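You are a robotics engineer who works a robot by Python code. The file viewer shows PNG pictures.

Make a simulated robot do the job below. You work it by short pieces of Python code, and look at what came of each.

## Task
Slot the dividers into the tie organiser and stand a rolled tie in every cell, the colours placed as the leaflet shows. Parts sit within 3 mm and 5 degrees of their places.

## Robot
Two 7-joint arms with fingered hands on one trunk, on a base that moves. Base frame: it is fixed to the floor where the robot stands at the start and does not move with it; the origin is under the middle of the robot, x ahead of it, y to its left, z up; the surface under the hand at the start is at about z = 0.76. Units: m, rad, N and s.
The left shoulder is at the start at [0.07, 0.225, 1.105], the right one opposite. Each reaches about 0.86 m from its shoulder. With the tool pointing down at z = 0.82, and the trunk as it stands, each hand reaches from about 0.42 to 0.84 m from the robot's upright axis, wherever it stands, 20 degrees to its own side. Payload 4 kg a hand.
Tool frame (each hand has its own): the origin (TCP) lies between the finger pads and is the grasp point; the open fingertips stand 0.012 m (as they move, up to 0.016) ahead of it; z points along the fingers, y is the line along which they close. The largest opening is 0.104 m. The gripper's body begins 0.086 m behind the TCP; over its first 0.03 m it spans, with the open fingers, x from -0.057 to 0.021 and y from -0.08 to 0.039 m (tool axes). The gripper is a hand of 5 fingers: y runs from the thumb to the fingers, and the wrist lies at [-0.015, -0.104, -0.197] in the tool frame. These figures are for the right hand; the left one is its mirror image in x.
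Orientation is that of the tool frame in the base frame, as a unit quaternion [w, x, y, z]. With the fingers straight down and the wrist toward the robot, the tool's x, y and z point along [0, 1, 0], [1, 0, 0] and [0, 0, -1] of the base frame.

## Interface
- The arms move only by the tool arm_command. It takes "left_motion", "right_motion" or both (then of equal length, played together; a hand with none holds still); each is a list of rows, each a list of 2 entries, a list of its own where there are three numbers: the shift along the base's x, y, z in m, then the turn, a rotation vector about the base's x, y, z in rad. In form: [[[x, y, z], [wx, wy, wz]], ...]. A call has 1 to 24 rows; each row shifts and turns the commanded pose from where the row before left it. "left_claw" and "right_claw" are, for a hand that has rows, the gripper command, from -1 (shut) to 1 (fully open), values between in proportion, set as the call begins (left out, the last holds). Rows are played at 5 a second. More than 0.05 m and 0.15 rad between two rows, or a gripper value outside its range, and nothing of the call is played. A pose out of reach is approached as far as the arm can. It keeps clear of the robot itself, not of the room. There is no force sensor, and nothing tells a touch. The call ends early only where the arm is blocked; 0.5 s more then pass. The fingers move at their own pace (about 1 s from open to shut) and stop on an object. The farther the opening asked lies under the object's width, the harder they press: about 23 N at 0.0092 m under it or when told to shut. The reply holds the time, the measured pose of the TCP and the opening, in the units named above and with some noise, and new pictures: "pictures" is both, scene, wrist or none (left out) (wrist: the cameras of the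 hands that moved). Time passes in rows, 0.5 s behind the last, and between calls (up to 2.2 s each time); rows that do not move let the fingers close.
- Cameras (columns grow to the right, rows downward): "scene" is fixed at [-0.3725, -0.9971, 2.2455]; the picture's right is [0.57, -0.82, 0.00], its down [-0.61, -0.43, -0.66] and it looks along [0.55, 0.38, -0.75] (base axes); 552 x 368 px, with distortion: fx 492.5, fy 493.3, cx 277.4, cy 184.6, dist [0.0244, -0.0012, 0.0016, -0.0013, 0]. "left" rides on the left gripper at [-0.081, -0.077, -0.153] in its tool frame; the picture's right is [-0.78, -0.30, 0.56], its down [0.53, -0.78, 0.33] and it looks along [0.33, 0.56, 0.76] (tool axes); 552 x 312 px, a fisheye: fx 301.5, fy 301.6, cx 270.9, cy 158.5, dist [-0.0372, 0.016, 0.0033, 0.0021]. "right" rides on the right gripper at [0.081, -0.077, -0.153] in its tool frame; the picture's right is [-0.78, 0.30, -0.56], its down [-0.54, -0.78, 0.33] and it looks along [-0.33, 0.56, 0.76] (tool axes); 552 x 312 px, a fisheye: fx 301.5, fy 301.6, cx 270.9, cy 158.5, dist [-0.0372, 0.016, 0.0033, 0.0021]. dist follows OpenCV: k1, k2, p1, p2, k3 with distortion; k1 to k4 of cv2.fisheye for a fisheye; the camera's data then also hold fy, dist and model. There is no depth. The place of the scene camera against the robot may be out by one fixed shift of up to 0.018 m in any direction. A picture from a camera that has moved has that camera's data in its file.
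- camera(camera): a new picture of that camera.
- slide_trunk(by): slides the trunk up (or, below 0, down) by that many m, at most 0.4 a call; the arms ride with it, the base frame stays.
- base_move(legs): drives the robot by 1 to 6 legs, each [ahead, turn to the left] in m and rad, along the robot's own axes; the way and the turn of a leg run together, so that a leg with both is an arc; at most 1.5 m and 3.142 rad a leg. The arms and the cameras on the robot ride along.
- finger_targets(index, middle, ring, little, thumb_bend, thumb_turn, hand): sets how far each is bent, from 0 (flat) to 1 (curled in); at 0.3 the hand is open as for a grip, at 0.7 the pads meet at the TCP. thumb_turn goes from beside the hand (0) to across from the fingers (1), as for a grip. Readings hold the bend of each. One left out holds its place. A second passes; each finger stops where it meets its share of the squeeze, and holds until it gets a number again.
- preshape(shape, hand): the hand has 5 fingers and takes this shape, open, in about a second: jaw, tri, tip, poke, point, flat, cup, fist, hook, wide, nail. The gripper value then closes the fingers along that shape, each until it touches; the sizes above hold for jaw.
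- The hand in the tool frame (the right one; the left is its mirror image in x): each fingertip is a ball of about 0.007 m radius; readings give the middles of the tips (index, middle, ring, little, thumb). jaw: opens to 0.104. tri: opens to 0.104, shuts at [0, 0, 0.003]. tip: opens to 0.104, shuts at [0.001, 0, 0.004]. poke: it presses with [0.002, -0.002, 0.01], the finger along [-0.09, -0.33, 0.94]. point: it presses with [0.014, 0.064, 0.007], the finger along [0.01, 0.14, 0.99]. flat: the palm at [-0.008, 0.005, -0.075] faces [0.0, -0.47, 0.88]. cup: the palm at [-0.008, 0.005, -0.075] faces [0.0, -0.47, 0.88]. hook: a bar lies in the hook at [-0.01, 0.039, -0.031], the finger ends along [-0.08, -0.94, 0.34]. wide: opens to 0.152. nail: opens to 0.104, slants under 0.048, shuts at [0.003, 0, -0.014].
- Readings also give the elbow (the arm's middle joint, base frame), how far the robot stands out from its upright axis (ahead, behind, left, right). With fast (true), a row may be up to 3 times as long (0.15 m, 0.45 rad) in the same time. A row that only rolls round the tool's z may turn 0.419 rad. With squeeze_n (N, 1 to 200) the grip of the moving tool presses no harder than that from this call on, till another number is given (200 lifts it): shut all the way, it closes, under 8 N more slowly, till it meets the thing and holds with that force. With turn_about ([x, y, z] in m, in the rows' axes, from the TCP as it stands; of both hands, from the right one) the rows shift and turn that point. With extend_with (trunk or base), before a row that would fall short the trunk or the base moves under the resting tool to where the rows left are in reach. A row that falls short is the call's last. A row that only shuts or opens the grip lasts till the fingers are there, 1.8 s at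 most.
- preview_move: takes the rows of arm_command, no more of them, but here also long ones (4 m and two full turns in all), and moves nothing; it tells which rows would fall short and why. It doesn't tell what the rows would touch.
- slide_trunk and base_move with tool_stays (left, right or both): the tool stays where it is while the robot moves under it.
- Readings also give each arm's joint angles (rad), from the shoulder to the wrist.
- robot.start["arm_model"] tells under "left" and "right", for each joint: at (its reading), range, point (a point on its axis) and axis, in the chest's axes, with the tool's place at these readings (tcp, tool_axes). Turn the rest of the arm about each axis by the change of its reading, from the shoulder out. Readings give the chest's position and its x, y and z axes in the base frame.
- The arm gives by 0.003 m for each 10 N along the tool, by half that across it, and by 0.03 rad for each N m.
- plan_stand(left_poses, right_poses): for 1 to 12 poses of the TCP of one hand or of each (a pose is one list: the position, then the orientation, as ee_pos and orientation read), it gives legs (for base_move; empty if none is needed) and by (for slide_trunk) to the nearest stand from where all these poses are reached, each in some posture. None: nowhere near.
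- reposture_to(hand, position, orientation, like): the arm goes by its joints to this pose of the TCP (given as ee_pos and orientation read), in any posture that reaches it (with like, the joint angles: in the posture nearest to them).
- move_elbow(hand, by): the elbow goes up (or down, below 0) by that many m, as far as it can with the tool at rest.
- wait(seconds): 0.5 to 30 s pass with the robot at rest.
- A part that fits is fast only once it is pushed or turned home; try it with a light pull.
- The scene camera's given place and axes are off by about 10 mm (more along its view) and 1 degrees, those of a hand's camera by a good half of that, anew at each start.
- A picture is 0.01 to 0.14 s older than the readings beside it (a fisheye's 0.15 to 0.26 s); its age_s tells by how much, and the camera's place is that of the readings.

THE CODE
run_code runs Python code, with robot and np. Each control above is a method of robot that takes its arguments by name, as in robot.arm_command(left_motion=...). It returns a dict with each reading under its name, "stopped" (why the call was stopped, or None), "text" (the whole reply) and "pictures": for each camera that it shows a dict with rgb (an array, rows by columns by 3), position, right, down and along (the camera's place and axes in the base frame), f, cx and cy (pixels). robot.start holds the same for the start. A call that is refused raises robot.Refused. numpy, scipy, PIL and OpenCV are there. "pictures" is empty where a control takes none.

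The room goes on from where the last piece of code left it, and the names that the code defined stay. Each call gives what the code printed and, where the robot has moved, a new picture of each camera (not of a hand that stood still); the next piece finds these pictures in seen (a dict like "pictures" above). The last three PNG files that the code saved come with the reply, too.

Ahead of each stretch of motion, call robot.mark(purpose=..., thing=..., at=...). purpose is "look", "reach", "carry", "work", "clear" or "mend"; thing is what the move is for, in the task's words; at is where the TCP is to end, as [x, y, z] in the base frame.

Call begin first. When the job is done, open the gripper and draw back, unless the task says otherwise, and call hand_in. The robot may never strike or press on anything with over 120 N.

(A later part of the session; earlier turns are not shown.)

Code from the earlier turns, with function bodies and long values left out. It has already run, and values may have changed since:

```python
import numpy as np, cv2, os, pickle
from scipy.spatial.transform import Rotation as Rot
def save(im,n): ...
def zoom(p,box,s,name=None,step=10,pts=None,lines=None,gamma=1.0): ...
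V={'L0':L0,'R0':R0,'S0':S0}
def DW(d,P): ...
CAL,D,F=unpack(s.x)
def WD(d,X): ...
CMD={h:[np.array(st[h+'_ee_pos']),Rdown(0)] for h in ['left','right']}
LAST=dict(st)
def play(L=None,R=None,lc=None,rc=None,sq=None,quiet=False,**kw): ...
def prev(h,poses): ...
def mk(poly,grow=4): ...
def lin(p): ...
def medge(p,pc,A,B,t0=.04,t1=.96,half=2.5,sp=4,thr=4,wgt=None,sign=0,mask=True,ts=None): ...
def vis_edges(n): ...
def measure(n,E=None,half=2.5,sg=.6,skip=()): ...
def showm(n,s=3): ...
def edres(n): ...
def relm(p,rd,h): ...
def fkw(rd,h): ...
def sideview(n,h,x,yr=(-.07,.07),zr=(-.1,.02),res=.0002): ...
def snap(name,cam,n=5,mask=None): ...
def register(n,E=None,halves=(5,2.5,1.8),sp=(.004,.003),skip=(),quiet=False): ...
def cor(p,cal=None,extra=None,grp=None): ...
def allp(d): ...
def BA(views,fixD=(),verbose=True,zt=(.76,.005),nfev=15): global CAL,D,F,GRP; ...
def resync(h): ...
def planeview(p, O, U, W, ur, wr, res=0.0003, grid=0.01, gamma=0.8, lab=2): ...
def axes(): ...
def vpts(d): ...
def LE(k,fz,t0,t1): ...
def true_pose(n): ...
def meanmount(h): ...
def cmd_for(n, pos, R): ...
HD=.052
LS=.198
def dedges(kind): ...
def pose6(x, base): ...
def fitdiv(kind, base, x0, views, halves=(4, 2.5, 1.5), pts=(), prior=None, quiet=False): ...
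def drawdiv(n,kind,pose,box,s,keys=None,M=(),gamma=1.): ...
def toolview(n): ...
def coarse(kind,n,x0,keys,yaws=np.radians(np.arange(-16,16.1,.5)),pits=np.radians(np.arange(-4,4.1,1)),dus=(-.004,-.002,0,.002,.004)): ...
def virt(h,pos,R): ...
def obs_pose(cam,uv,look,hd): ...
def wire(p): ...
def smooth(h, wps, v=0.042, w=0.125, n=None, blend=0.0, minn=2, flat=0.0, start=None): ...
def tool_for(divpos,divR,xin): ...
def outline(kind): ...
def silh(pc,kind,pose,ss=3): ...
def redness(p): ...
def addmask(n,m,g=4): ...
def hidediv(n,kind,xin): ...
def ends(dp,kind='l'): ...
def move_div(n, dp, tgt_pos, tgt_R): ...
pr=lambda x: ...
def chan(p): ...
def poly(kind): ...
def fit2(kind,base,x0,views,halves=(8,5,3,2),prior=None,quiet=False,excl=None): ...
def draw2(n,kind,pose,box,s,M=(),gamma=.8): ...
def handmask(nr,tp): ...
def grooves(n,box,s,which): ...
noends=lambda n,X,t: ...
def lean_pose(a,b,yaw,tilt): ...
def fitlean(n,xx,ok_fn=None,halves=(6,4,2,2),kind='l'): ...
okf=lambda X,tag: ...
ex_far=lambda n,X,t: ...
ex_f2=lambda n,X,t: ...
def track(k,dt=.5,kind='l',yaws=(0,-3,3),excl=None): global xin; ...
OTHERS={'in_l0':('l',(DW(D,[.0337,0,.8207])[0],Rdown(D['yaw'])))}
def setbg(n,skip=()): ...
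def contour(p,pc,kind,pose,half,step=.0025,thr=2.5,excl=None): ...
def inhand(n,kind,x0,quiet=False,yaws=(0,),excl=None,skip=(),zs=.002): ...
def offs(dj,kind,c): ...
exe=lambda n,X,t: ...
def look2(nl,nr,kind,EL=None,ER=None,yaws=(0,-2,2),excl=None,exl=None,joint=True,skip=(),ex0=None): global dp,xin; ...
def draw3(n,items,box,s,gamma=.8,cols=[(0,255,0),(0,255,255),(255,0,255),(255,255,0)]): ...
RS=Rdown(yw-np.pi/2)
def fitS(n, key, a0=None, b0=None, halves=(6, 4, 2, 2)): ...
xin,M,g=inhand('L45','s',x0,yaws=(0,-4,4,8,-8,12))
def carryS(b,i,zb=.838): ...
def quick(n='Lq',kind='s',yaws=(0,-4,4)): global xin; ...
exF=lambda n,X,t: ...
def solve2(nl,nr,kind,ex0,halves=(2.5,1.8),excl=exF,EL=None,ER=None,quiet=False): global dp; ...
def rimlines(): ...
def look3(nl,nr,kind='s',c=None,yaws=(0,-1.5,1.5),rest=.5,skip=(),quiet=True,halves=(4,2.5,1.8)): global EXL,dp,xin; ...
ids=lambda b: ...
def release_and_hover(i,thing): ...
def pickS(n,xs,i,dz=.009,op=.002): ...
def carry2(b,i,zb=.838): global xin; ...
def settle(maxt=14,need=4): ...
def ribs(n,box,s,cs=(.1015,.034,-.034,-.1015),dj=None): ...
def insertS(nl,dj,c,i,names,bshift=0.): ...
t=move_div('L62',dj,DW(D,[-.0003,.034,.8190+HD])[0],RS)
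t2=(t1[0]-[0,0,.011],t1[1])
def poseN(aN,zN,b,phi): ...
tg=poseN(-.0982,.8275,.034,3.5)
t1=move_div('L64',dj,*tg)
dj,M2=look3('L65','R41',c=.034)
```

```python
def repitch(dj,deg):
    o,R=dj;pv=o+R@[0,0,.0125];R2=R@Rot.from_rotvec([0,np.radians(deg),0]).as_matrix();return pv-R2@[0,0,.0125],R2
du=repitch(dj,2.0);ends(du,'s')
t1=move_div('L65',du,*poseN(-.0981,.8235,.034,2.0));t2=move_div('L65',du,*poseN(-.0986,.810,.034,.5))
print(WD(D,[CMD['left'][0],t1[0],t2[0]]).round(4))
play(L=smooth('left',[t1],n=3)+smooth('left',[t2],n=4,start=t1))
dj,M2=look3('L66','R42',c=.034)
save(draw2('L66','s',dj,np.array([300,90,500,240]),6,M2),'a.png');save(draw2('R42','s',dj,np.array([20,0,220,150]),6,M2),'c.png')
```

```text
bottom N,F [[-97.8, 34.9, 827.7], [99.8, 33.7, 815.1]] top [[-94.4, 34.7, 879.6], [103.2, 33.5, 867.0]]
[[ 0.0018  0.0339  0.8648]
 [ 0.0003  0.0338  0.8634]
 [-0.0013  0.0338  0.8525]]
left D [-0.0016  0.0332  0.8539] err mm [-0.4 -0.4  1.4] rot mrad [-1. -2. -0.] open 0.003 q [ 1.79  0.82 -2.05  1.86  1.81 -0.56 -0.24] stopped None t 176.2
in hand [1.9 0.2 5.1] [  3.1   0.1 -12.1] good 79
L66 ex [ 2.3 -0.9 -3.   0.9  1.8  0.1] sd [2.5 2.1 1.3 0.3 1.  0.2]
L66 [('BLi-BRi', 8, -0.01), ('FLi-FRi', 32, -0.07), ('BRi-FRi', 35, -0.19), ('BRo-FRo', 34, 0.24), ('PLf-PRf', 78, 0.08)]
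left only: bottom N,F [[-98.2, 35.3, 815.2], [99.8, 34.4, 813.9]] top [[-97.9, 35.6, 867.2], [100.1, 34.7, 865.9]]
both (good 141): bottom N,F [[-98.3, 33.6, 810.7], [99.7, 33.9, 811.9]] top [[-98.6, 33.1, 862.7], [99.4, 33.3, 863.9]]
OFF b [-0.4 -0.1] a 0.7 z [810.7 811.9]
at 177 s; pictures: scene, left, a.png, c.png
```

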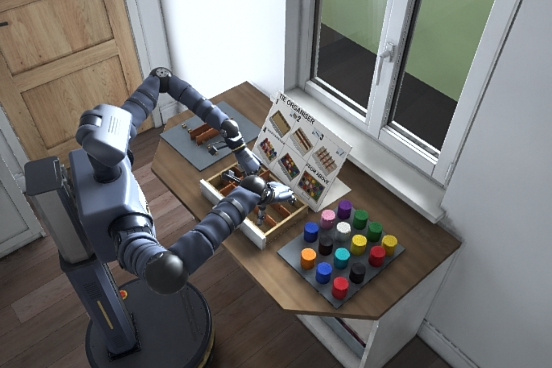

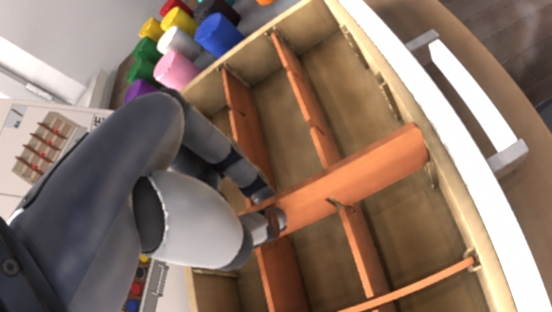

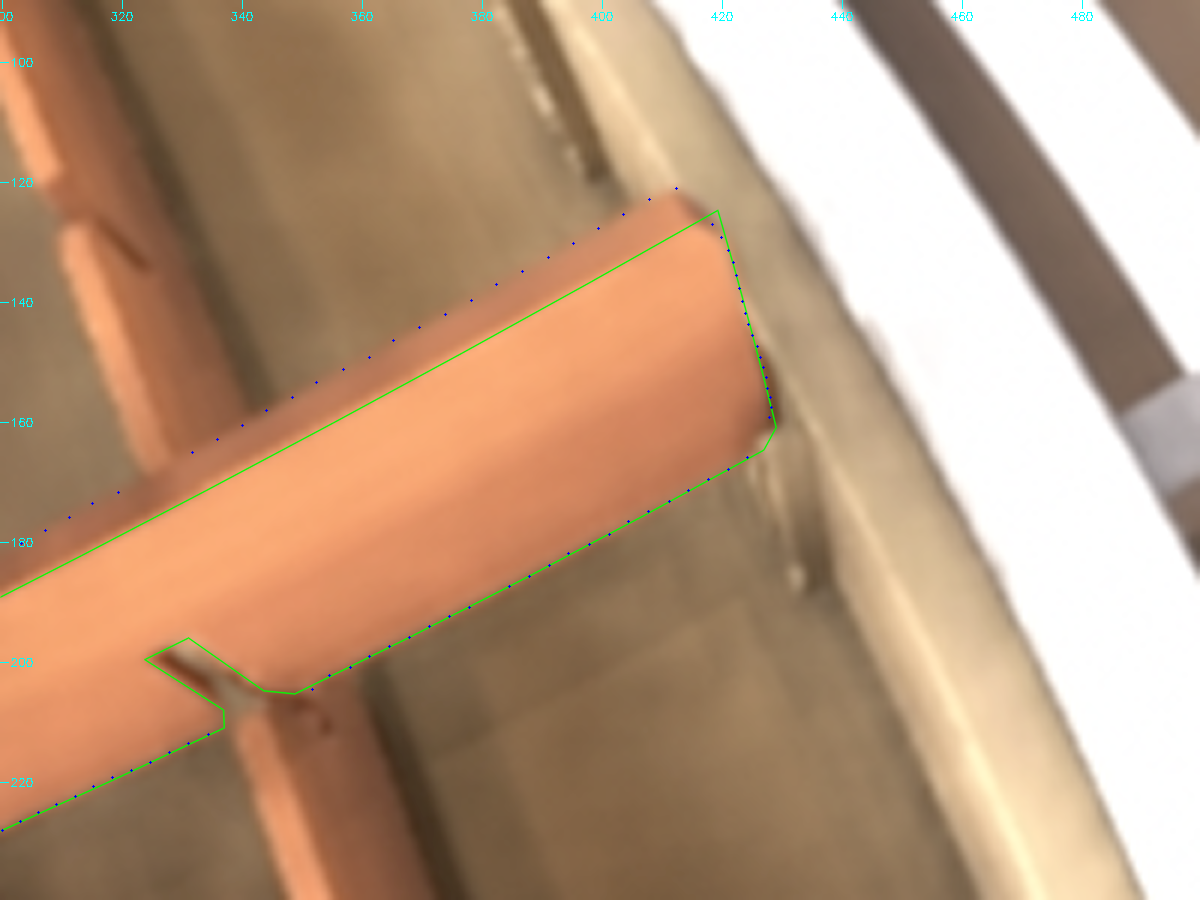

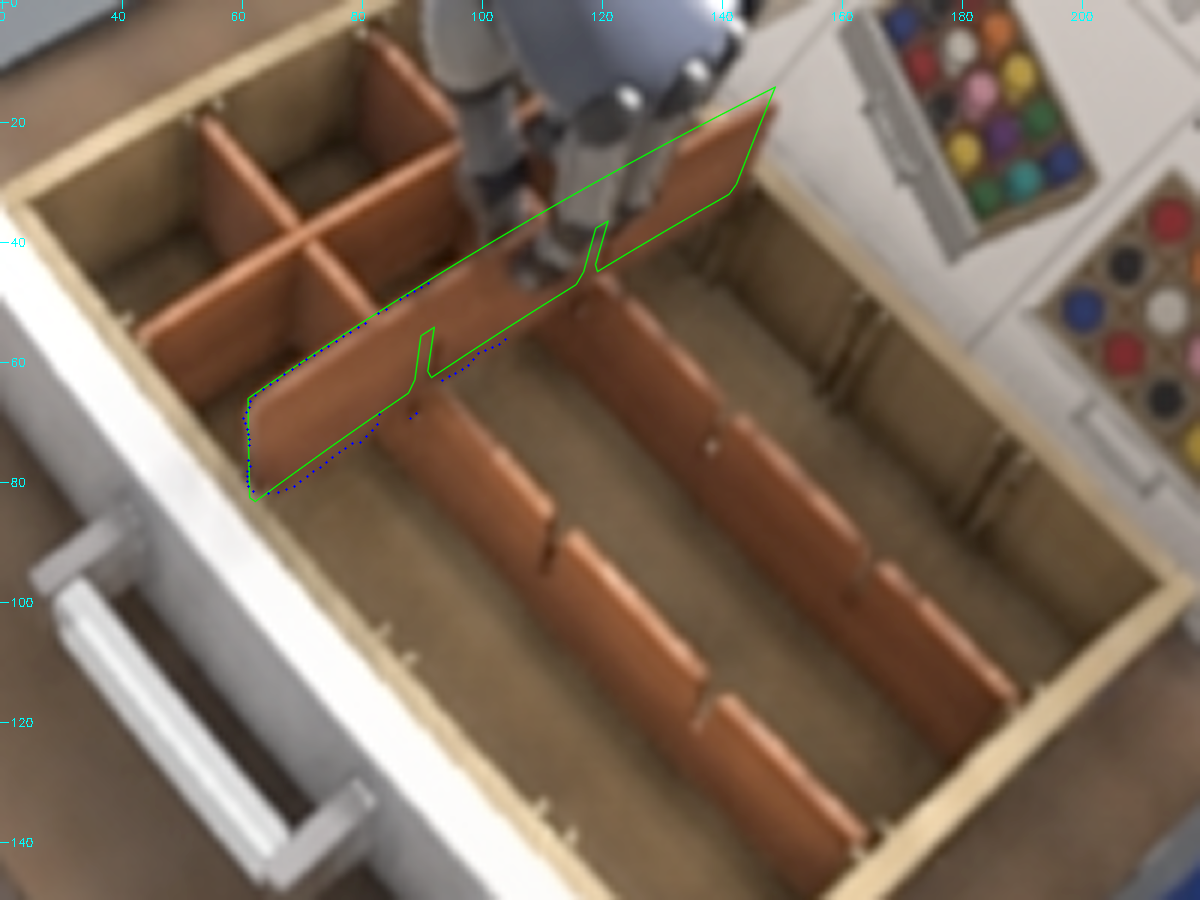

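```python
def seatS(dj,c,i,names,da=0.):
    z=WD(D,[dj[0]])[0][2];c0,R0=CMD['left'];ea,eb,ez=axes()
    robot.mark(purpose='work',thing='short divider %d, slide down its grooves'%i,at=(c0+[0,0,.82-z]).tolist())
    play(L=smooth('left',[(c0+[0,0,.8200-z]+da*ea,R0)],n=9))
    dj,M2=look3(names[0],names[1],c=c)
    save(draw3(names[0],[('s',ids(c))],np.array([180,60,520,312]),3),'a.png')
    save(zoom(V[names[0]],np.array([180,60,520,312]),3,gamma=.8),'b.png')
    save(zoom(V[names[1]],np.array([20,0,220,150]),6,gamma=.8),'c.png')
    return dj
dj=seatS(dj,.034,2,['L67','R43'],da=-.0005)
```

```text
left D [-0.0027  0.0346  0.8123] err mm [-0.7  1.   3.1] rot mrad [-2. -0.  2.] open 0.0024 q [ 1.71  0.79 -2.08  1.82  1.75 -0.47 -0.25] stopped None t 178.7
in hand [1.6 0.  5.1] [  5.8   0.4 -12. ] good 67
L67 ex [ 1.9  3.3 -3.2 -0.2  1.8  0.4] sd [2.1 2.1 1.4 0.3 1.  0.2]
L67 [('BLi-BRi', 8, 0.14), ('FLi-FRi', 45, -0.32), ('BRi-FRi', 27, -0.16), ('BRo-FRo', 28, 0.24), ('PLf-PRf', 54, 0.29)]
left only: bottom N,F [[-95.4, 35.9, 773.2], [102.5, 34.9, 770.9]] top [[-94.8, 36.5, 825.2], [103.1, 35.5, 822.9]]
both (good 104): bottom N,F [[-95.8, 34.4, 768.9], [102.2, 33.5, 767.1]] top [[-95.3, 34.2, 820.9], [102.7, 33.2, 819.1]]
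OFF b [ 0.4 -0.5] a 3.2 z [768.9 767.1]
at 179 s; pictures: scene, left, a.png, b.png, c.png
```

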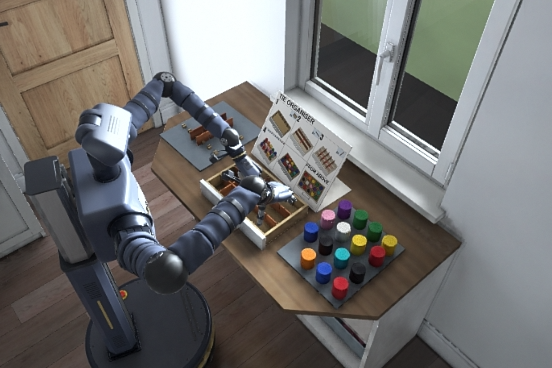

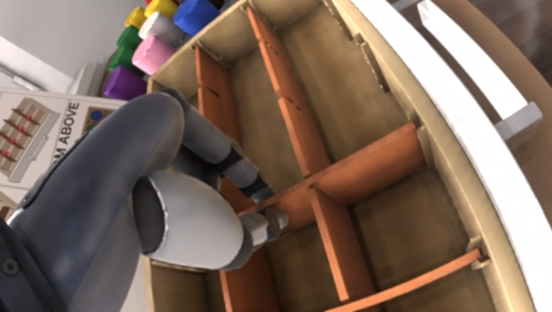

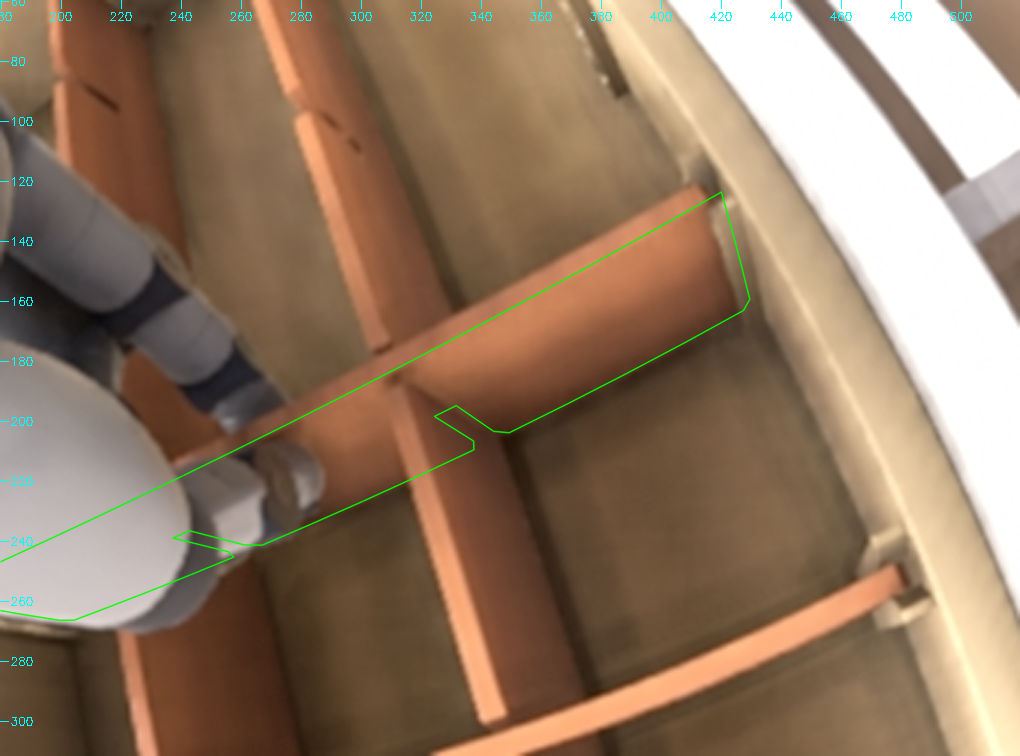

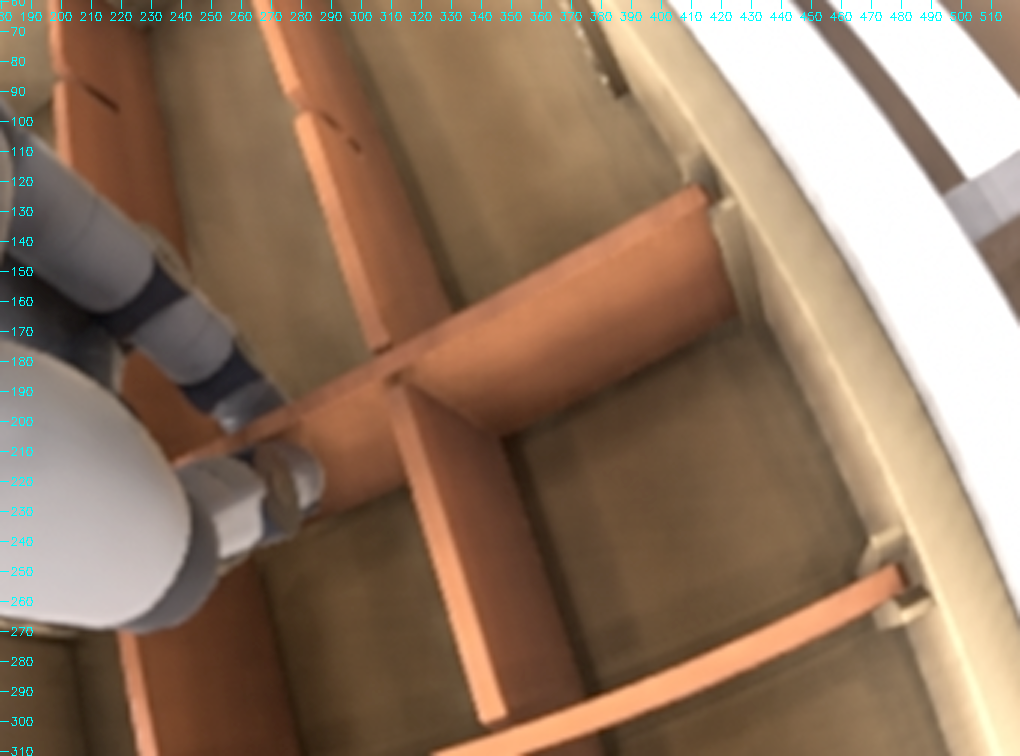

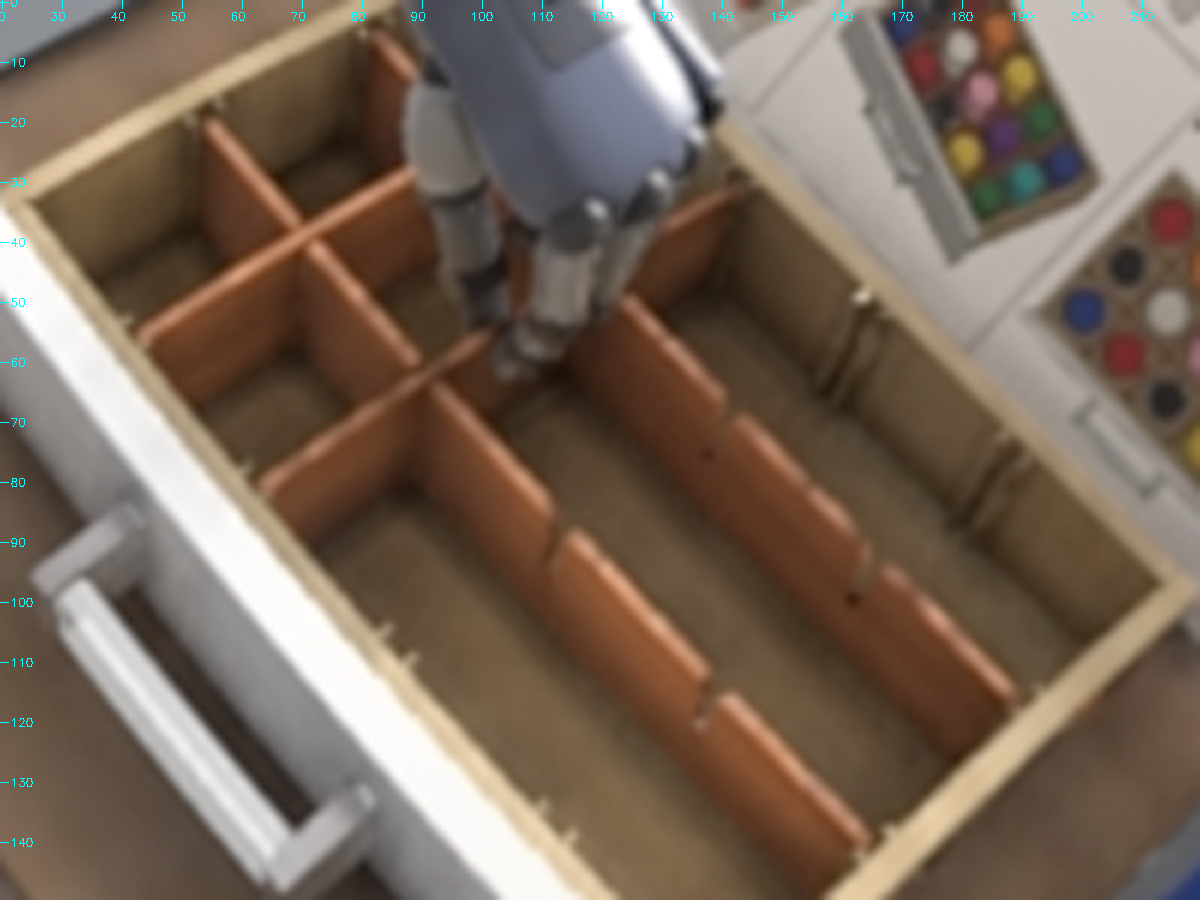

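```python
OTHERS['in_s2']=('s',ids(.034))
release_and_hover(3,'short divider 2')
snap('L68','left',n=5,mask='Lo')
xs,Ms=fitS('L68','s3')
save(draw2('L68','s',lean_pose(*xs),np.array([200,100,520,312]),4,Ms),'a.png')
```

```text
left D [-0.0019  0.0337  0.8089] err mm [-0.1 -0.1 -0.3] rot mrad [ 1. -4. -0.] open 0.0221 q [ 1.7   0.79 -2.08  1.82  1.75 -0.47 -0.25] stopped None t 180.9
[-0.0008, 0.0164, 0.0046] [-0.0001, -0.0176, 0.0028]
15 every row is in reach
left D [0.1169 0.4105 0.8593] err mm [-1.4  1.3 -2.7] rot mrad [-2.  4. -3.] open 0.0221 q [ 1.76  1.33 -1.98  1.2   2.35 -1.24 -1.45] stopped None t 184.5
s3 [118.  407.2] [ 0.42 -0.14] [('N', 15, -0.21), ('bot', 38, 0.05), ('slot+32', 2, -0.21), ('slot-32', 1, -0.51), ('slot-37', 8, -0.49), ('top', 44, 0.0)]
bottom N,F [[19.0, 406.5, 768.8], [217.0, 408.0, 768.8]] top [[19.0, 406.6, 820.8], [217.0, 408.1, 820.8]]
at 185 s; pictures: scene, left, a.png
```

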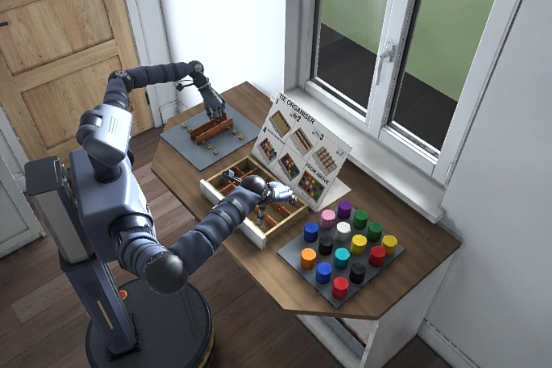

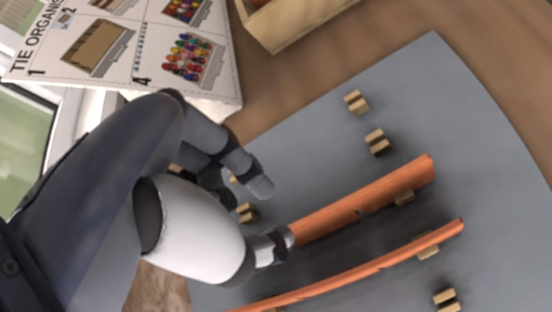

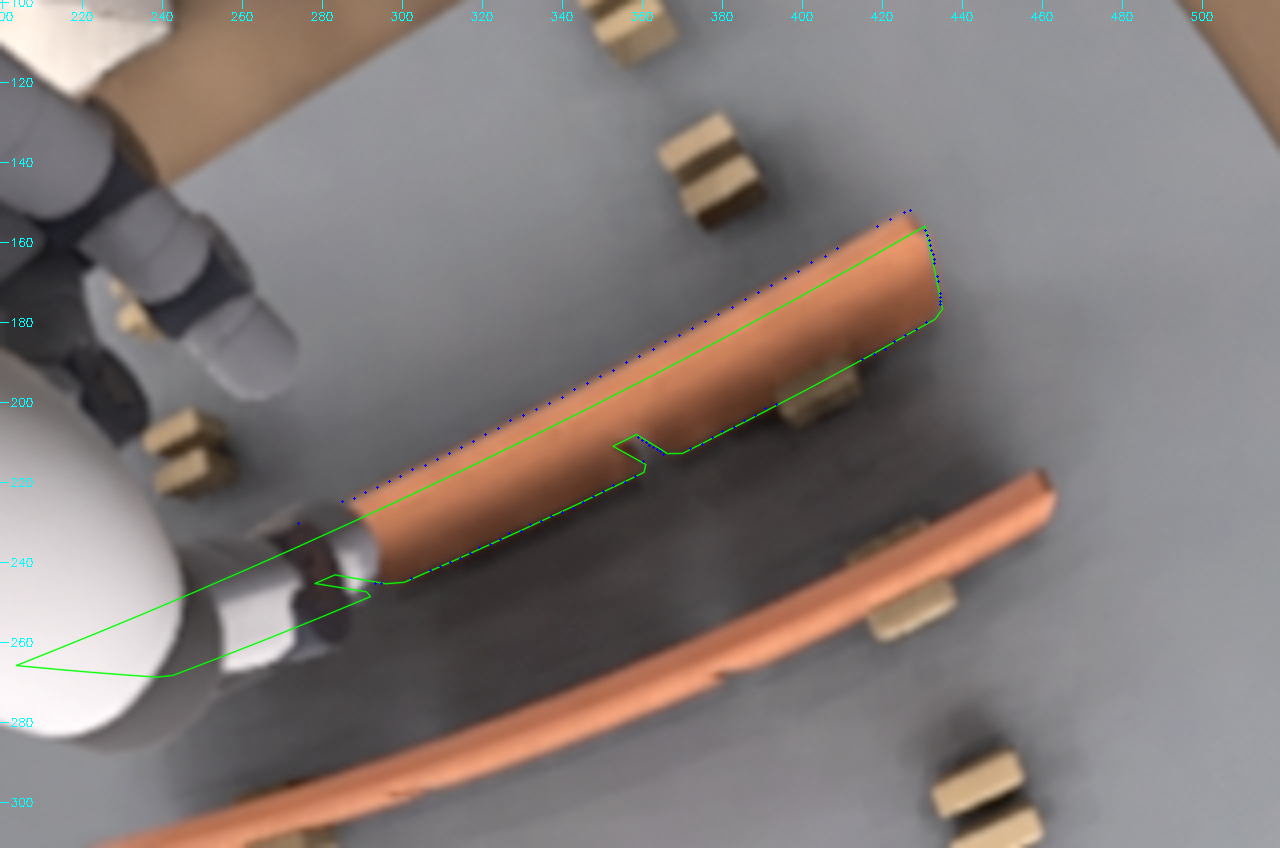

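```python
XN=np.array([np.radians(1.8),0,np.radians(5),.0025,.001,-.0093])
def poseF(aF,zF,b,phi):
    R=RS@Rot.from_rotvec([0,-np.radians(phi),0]).as_matrix()
    return DW(D,[aF,b,zF])[0]-R@[LS/2,0,HD],R
def carry3(b,i):
    global xin
    xin=XN.copy();c0,R0=CMD['left']
    t1=tool_for(DW(D,[.03,.25,.914])[0],RS,xin);t2=tool_for(DW(D,[0,b+.015,.908])[0],RS,xin);t3=tool_for(*poseF(.0975,.834,b,3),xin)
    P=smooth('left',[(c0+[0,0,.085],R0),t1,t2,t3],v=.036,blend=.9,flat=.35)
    txt=prev('left',P).split('\n')[0];print(len(P),txt);assert 'every row' in txt
    robot.mark(purpose='carry',thing='short divider %d'%i,at=t3[0].tolist())
    return P
p,Rc=pickS('L68',xs,3)
print(LAST['left_opening'])
P=carry3(-.034,3)
play(L=P)
settle(need=3)
dj,M2=look3('L69','R44',c=-.034,rest=0)
save(ribs('L69',[300,20,520,312],4,dj=dj),'a.png')
save(draw2('R44','s',dj,np.array([20,0,220,150]),6,M2),'c.png')
```

```text
left D [0.1173 0.4079 0.8106] err mm [-0.1 -0.6 -1. ] rot mrad [ 2.  2. -3.] open 0.0221 q [ 1.62  1.3  -1.97  1.18  2.4  -1.14 -1.53] stopped None t 186.4
left D [0.1174 0.4079 0.8109] err mm [-0.  -0.6 -0.7] rot mrad [ 2.  0. -3.] open 0.0014 q [ 1.62  1.31 -1.97  1.18  2.4  -1.14 -1.53] stopped None t 188.5
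[-0.0021, 0.0059, 0.0029] [0.0007, -0.0055, 0.0026]
0.0014
20 every row is in reach
left D [-0.0015 -0.036   0.8812] err mm [-0.4 -2.4 -0.7] rot mrad [ 1.  1. -2.] open 0.0015 q [ 1.79  0.62 -1.96  1.71  1.9  -0.63 -0.19] stopped None t 192.9
193.4 [ 3.2 -0.2  5. ] [  0.9   1.  -10.4] 81 0.0015 [-0.0021, 0.0059, 0.0029] [0.0007, -0.0055, 0.0026]
193.9 [ 3.1 -0.2  5. ] [  0.9   0.8 -10.9] 84 0.0015 [-0.0021, 0.0059, 0.0029] [0.0007, -0.0055, 0.0026]
194.4 [ 3.1 -0.2  5. ] [  0.9   0.7 -11. ] 83 0.0015 [-0.0021, 0.0059, 0.0029] [0.0007, -0.0055, 0.0026]
in hand [ 3.1 -0.2  5. ] [  0.9   0.7 -11. ] good 80
L69 ex [ 1.  -0.8 -3.1  0.3  2.2  1. ] sd [2.8 2.3 1.3 0.3 0.7 0.3]
L69 [('BLi-BRi', 8, -0.07), ('FLi-FRi', 21, 0.09), ('BRi-FRi', 31, -0.13), ('BRo-FRo', 34, 0.16), ('PLf-PRf', 83, -0.02)]
left only: bottom N,F [[-101.6, -32.0, 847.0], [96.0, -33.1, 835.6]] top [[-98.7, -33.3, 898.9], [99.0, -34.3, 887.5]]
both (good 151): bottom N,F [[-101.6, -32.3, 846.0], [96.1, -33.0, 835.9]] top [[-99.0, -33.8, 897.9], [98.8, -34.5, 887.8]]
OFF b [1.7 1. ] a -2.8 z [846.  835.9]
at 194 s; pictures: scene, left, a.png, c.png
```

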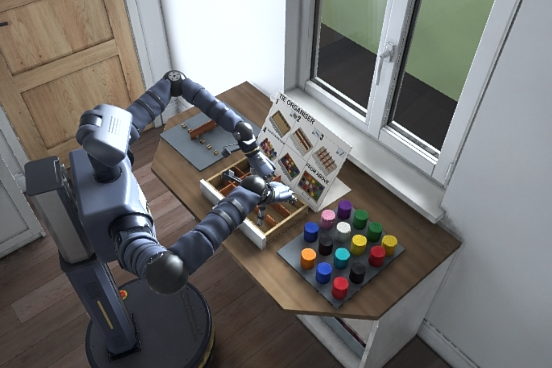

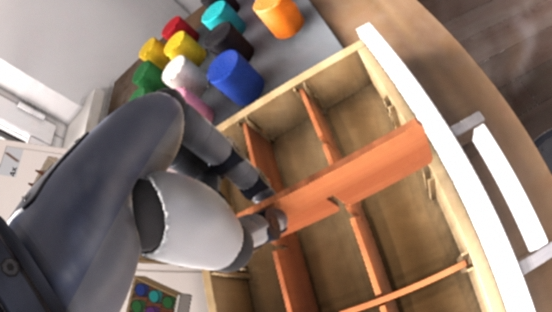

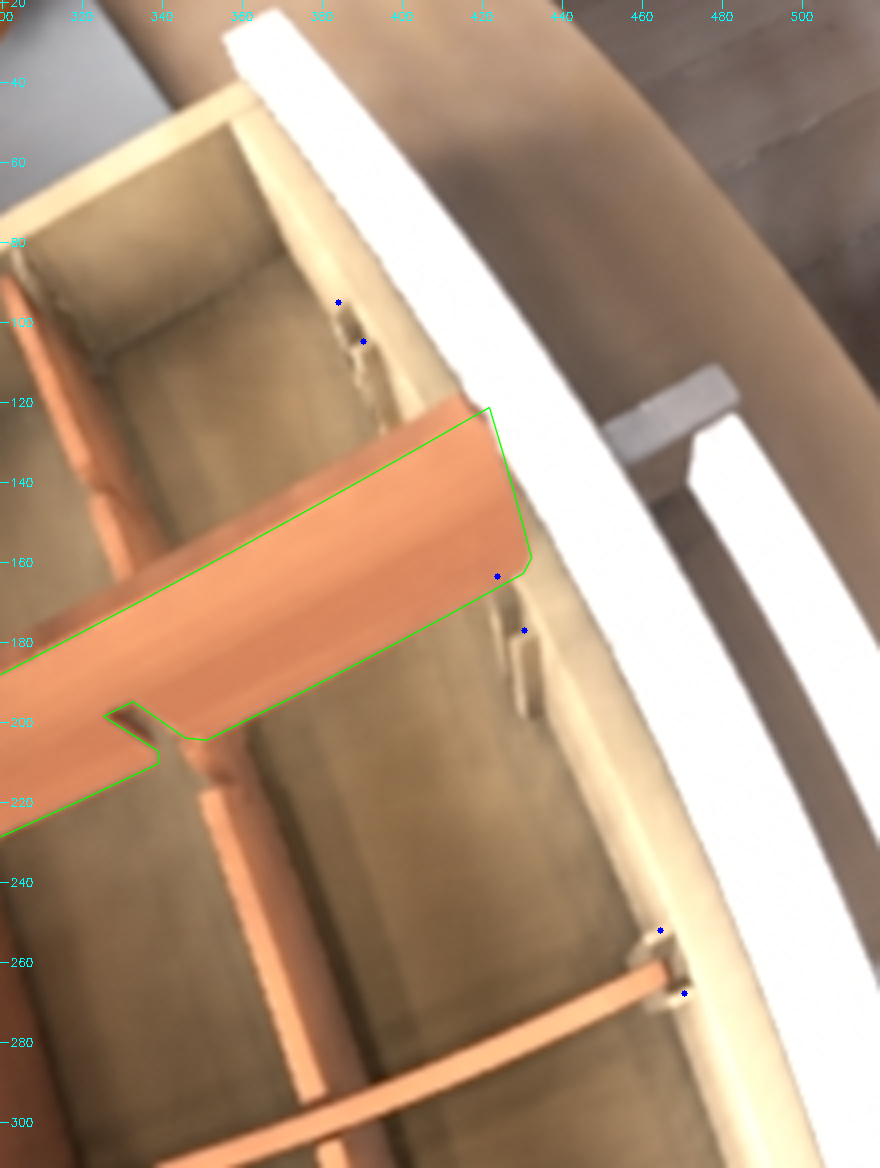

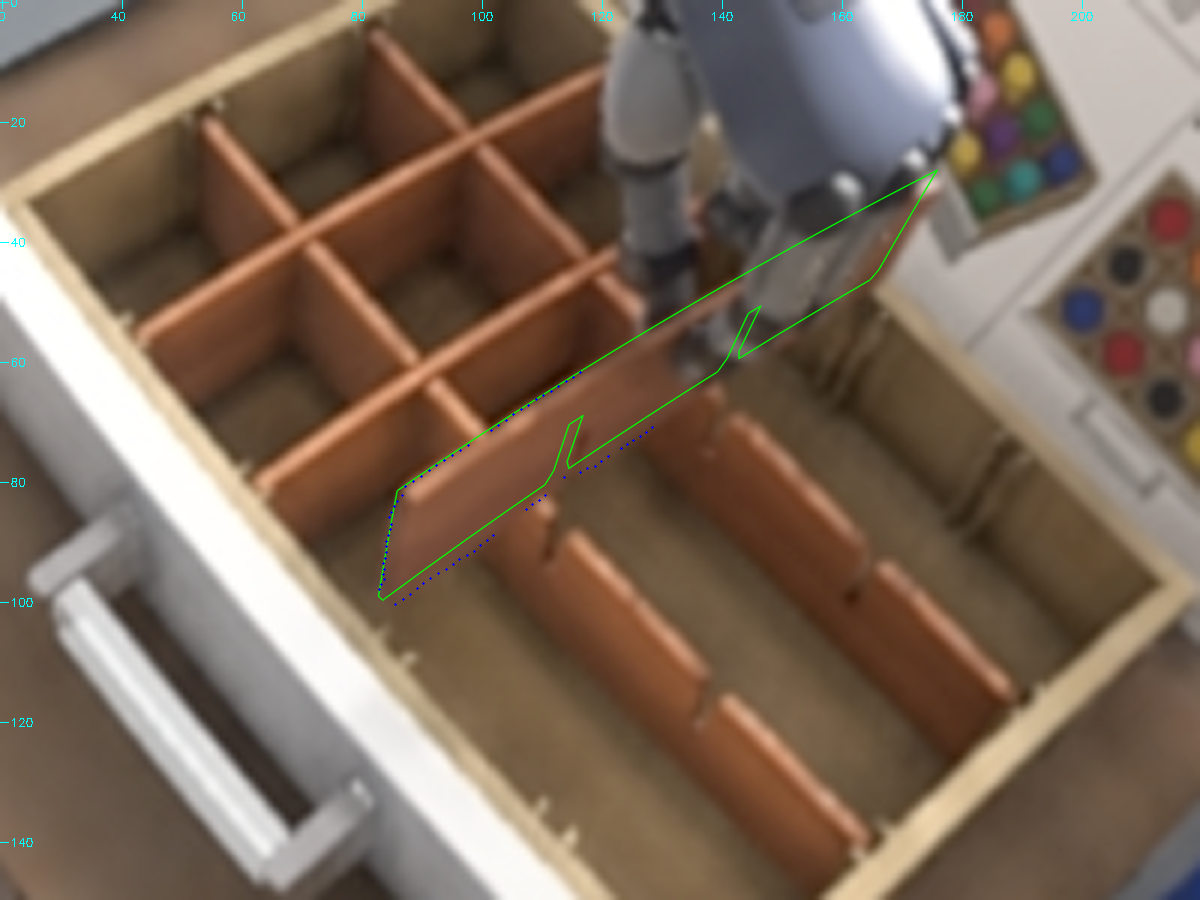

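```python
def enterS(nl,dj,c,i,names,bs=0.):
    b=c+bs
    T=[move_div(nl,dj,*q) for q in [poseF(.0980,.8275,b,3),poseF(.0982,.819,b,3),poseN(-.0980,.8235,b,2),poseN(-.0987,.810,b,.4)]]
    robot.mark(purpose='work',thing='short divider %d, into its grooves'%i,at=T[-1][0].tolist())
    P=smooth('left',[T[0]],n=3)+smooth('left',[T[1]],n=2,start=T[0])+smooth('left',[T[2]],n=2,start=T[1])+smooth('left',[T[3]],n=3,start=T[2])
    play(L=P)
    dj,M2=look3(names[0],names[1],c=c)
    o=offs(dj,'s',b);ok=np.abs(o[0]).max()<.003 and np.abs(o[2]-.810).max()<.0045
    if not ok:
        print('NOT IN');save(draw2(names[0],'s',dj,np.array([130,80,500,312]),3,M2),'a.png');save(draw2(names[1],'s',dj,np.array([20,0,220,150]),6),'c.png')
    return dj,ok
dj,ok=enterS('L69',dj,-.034,3,['L70','R45'],bs=.0003)
if ok: dj=seatS(dj,-.034,3,['L71','R46'],da=-offs(dj,'s',0)[1])
```

```text
left D [ 0.0009 -0.0334  0.8497] err mm [ 1.4 -0.3 -0.6] rot mrad [ 3.  1. -5.] open 0.0015 q [ 1.74  0.63 -2.    1.74  1.78 -0.52 -0.15] stopped None t 196.6
in hand [1.  0.4 4.7] [  1.1  -1.4 -14.9] good 75
L70 ex [ 2.   0.9 -2.8  1.2  2.5  1.2] sd [2.7 2.1 1.3 0.2 0.7 0.2]
L70 [('BLi-BRi', 8, 0.01), ('FLi-FRi', 30, -0.19), ('BRi-FRi', 34, -0.13), ('BRo-FRo', 37, 0.18), ('PLf-PRf', 89, 0.17)]
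left only: bottom N,F [[-98.0, -31.3, 813.8], [100.0, -31.9, 812.7]] top [[-97.7, -29.2, 865.8], [100.3, -29.8, 864.7]]
both (good 138): bottom N,F [[-98.4, -33.5, 808.2], [99.6, -33.5, 808.7]] top [[-98.6, -32.5, 860.1], [99.4, -32.4, 860.7]]
OFF b [0.5 0.5] a 0.6 z [808.2 808.7]
left D [-0.0013 -0.0334  0.8091] err mm [-0.3  0.  -0.8] rot mrad [-1.  4. -5.] open 0.0015 q [ 1.69  0.6  -2.05  1.7   1.74 -0.45 -0.16] stopped None t 199.3
in hand [1.5 0.4 4.8] [  4.6  -0.5 -14.2] good 70
L71 ex [ 3.2  4.8 -3.2 -0.3  3.4  1.2] sd [2.7 1.9 1.5 0.2 0.7 0.2]
L71 [('BLi-BRi', 8, 0.14), ('FLi-FRi', 59, -0.39), ('BRi-FRi', 33, -0.2), ('BRo-FRo', 32, 0.26), ('PLf-PRf', 59, 0.39)]
left only: bottom N,F [[-95.0, -31.6, 773.2], [103.0, -32.3, 771.5]] top [[-94.6, -29.9, 825.2], [103.4, -30.6, 823.4]]
both (good 112): bottom N,F [[-95.4, -33.4, 768.1], [102.6, -33.8, 767.5]] top [[-95.2, -32.9, 820.1], [102.8, -33.2, 819.5]]
OFF b [0.6 0.2] a 3.6 z [768.1 767.5]
at 200 s; pictures: scene, left, a.png, b.png, c.png
```

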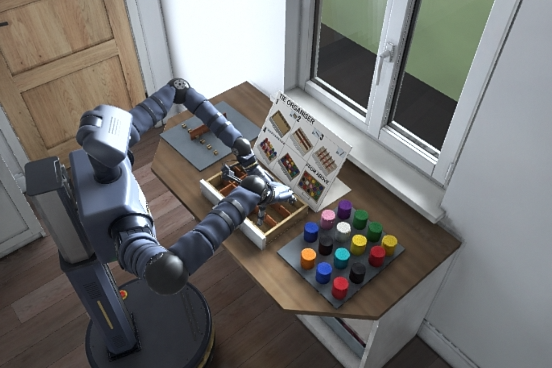

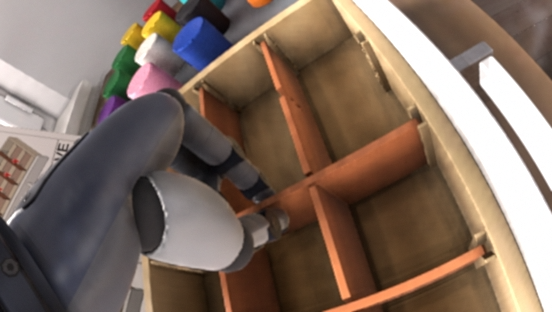

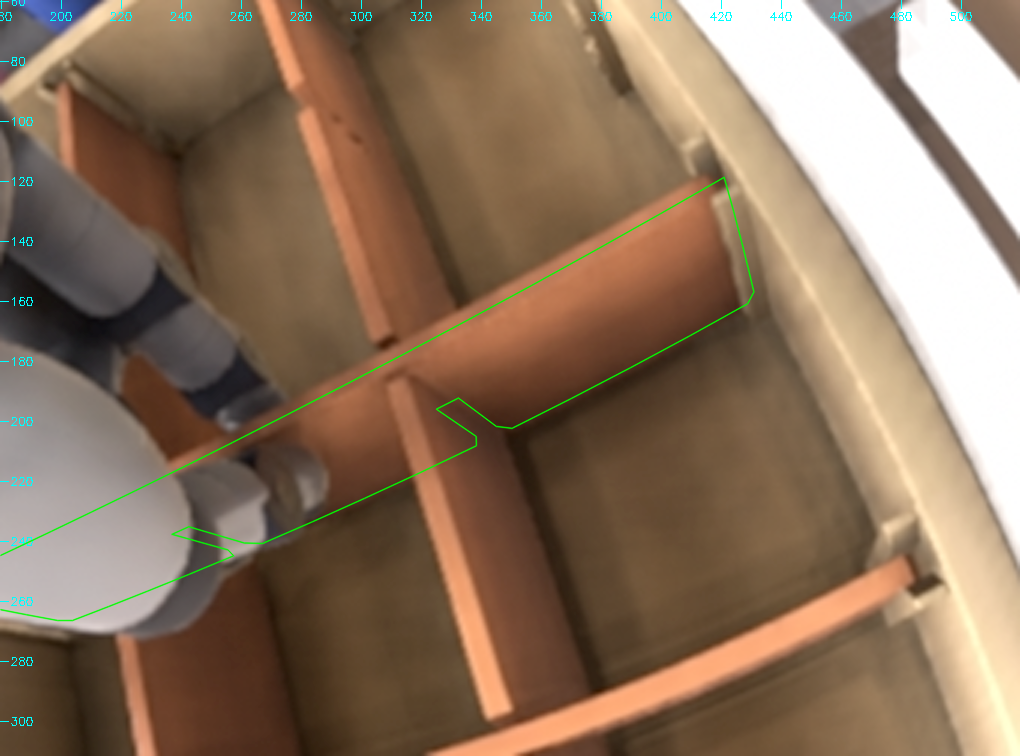

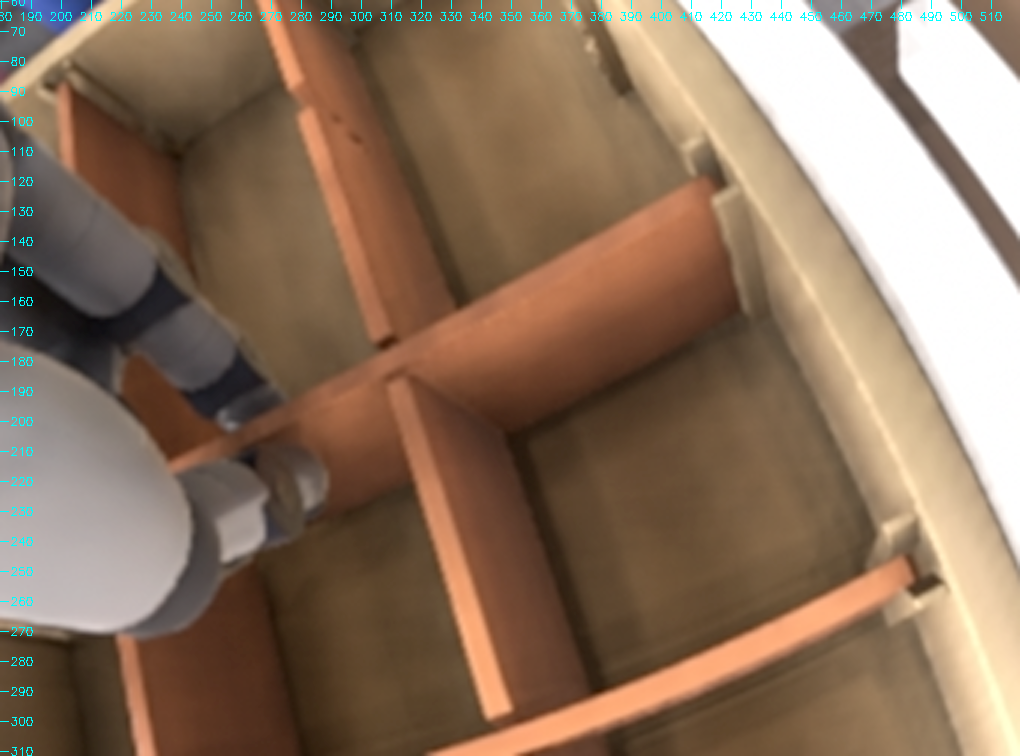

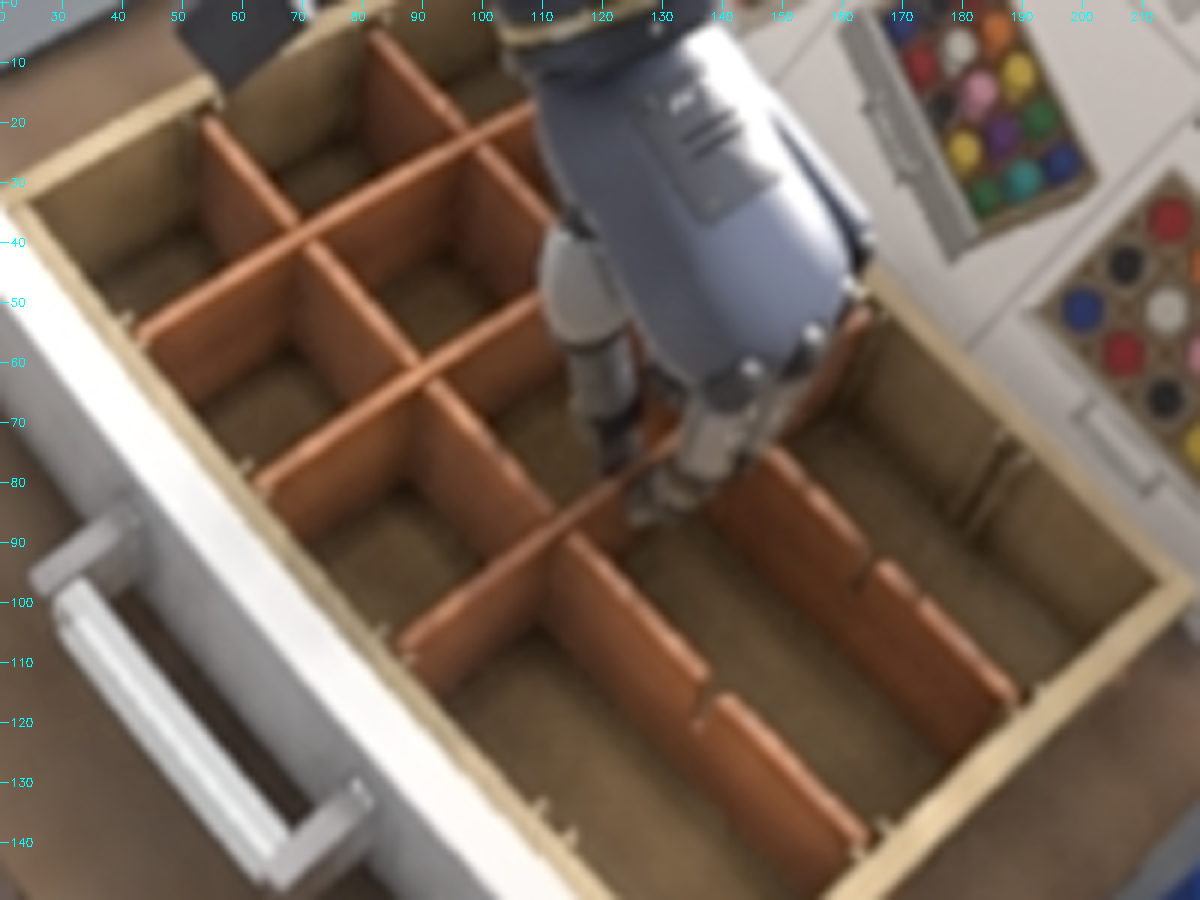

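```python
OTHERS['in_s3']=('s',ids(-.034))
release_and_hover(4,'short divider 3')
snap('L72','left',n=5,mask='Lo')
xs,Ms=fitS('L72','s4')
save(draw2('L72','s',lean_pose(*xs),np.array([200,100,520,312]),4,Ms),'a.png')
```

```text
left D [-0.0005 -0.0331  0.8096] err mm [ 0.5  0.2 -0.3] rot mrad [ 3.  3. -5.] open 0.0187 q [ 1.69  0.6  -2.05  1.71  1.74 -0.45 -0.15] stopped None t 201.5
[0.0004, 0.0173, 0.0039] [-0.0013, -0.0172, 0.0021]
18 every row is in reach
left D [0.1192 0.4538 0.8608] err mm [ 0.3 -1.6 -1.2] rot mrad [ 2. -0. -7.] open 0.0187 q [ 1.66  1.35 -1.87  1.08  2.34 -1.34 -1.56] stopped None t 205.7
s4 [118.3 454.1] [ 0.5  -0.19] [('N', 15, -0.32), ('bot', 42, 0.0), ('slot+32', 3, -0.34), ('slot-37', 8, -0.2), ('top', 41, -0.01)]
bottom N,F [[19.3, 453.3, 768.8], [217.3, 455.0, 768.8]] top [[19.3, 453.5, 820.8], [217.3, 455.2, 820.8]]
at 206 s; pictures: scene, left, a.png
```

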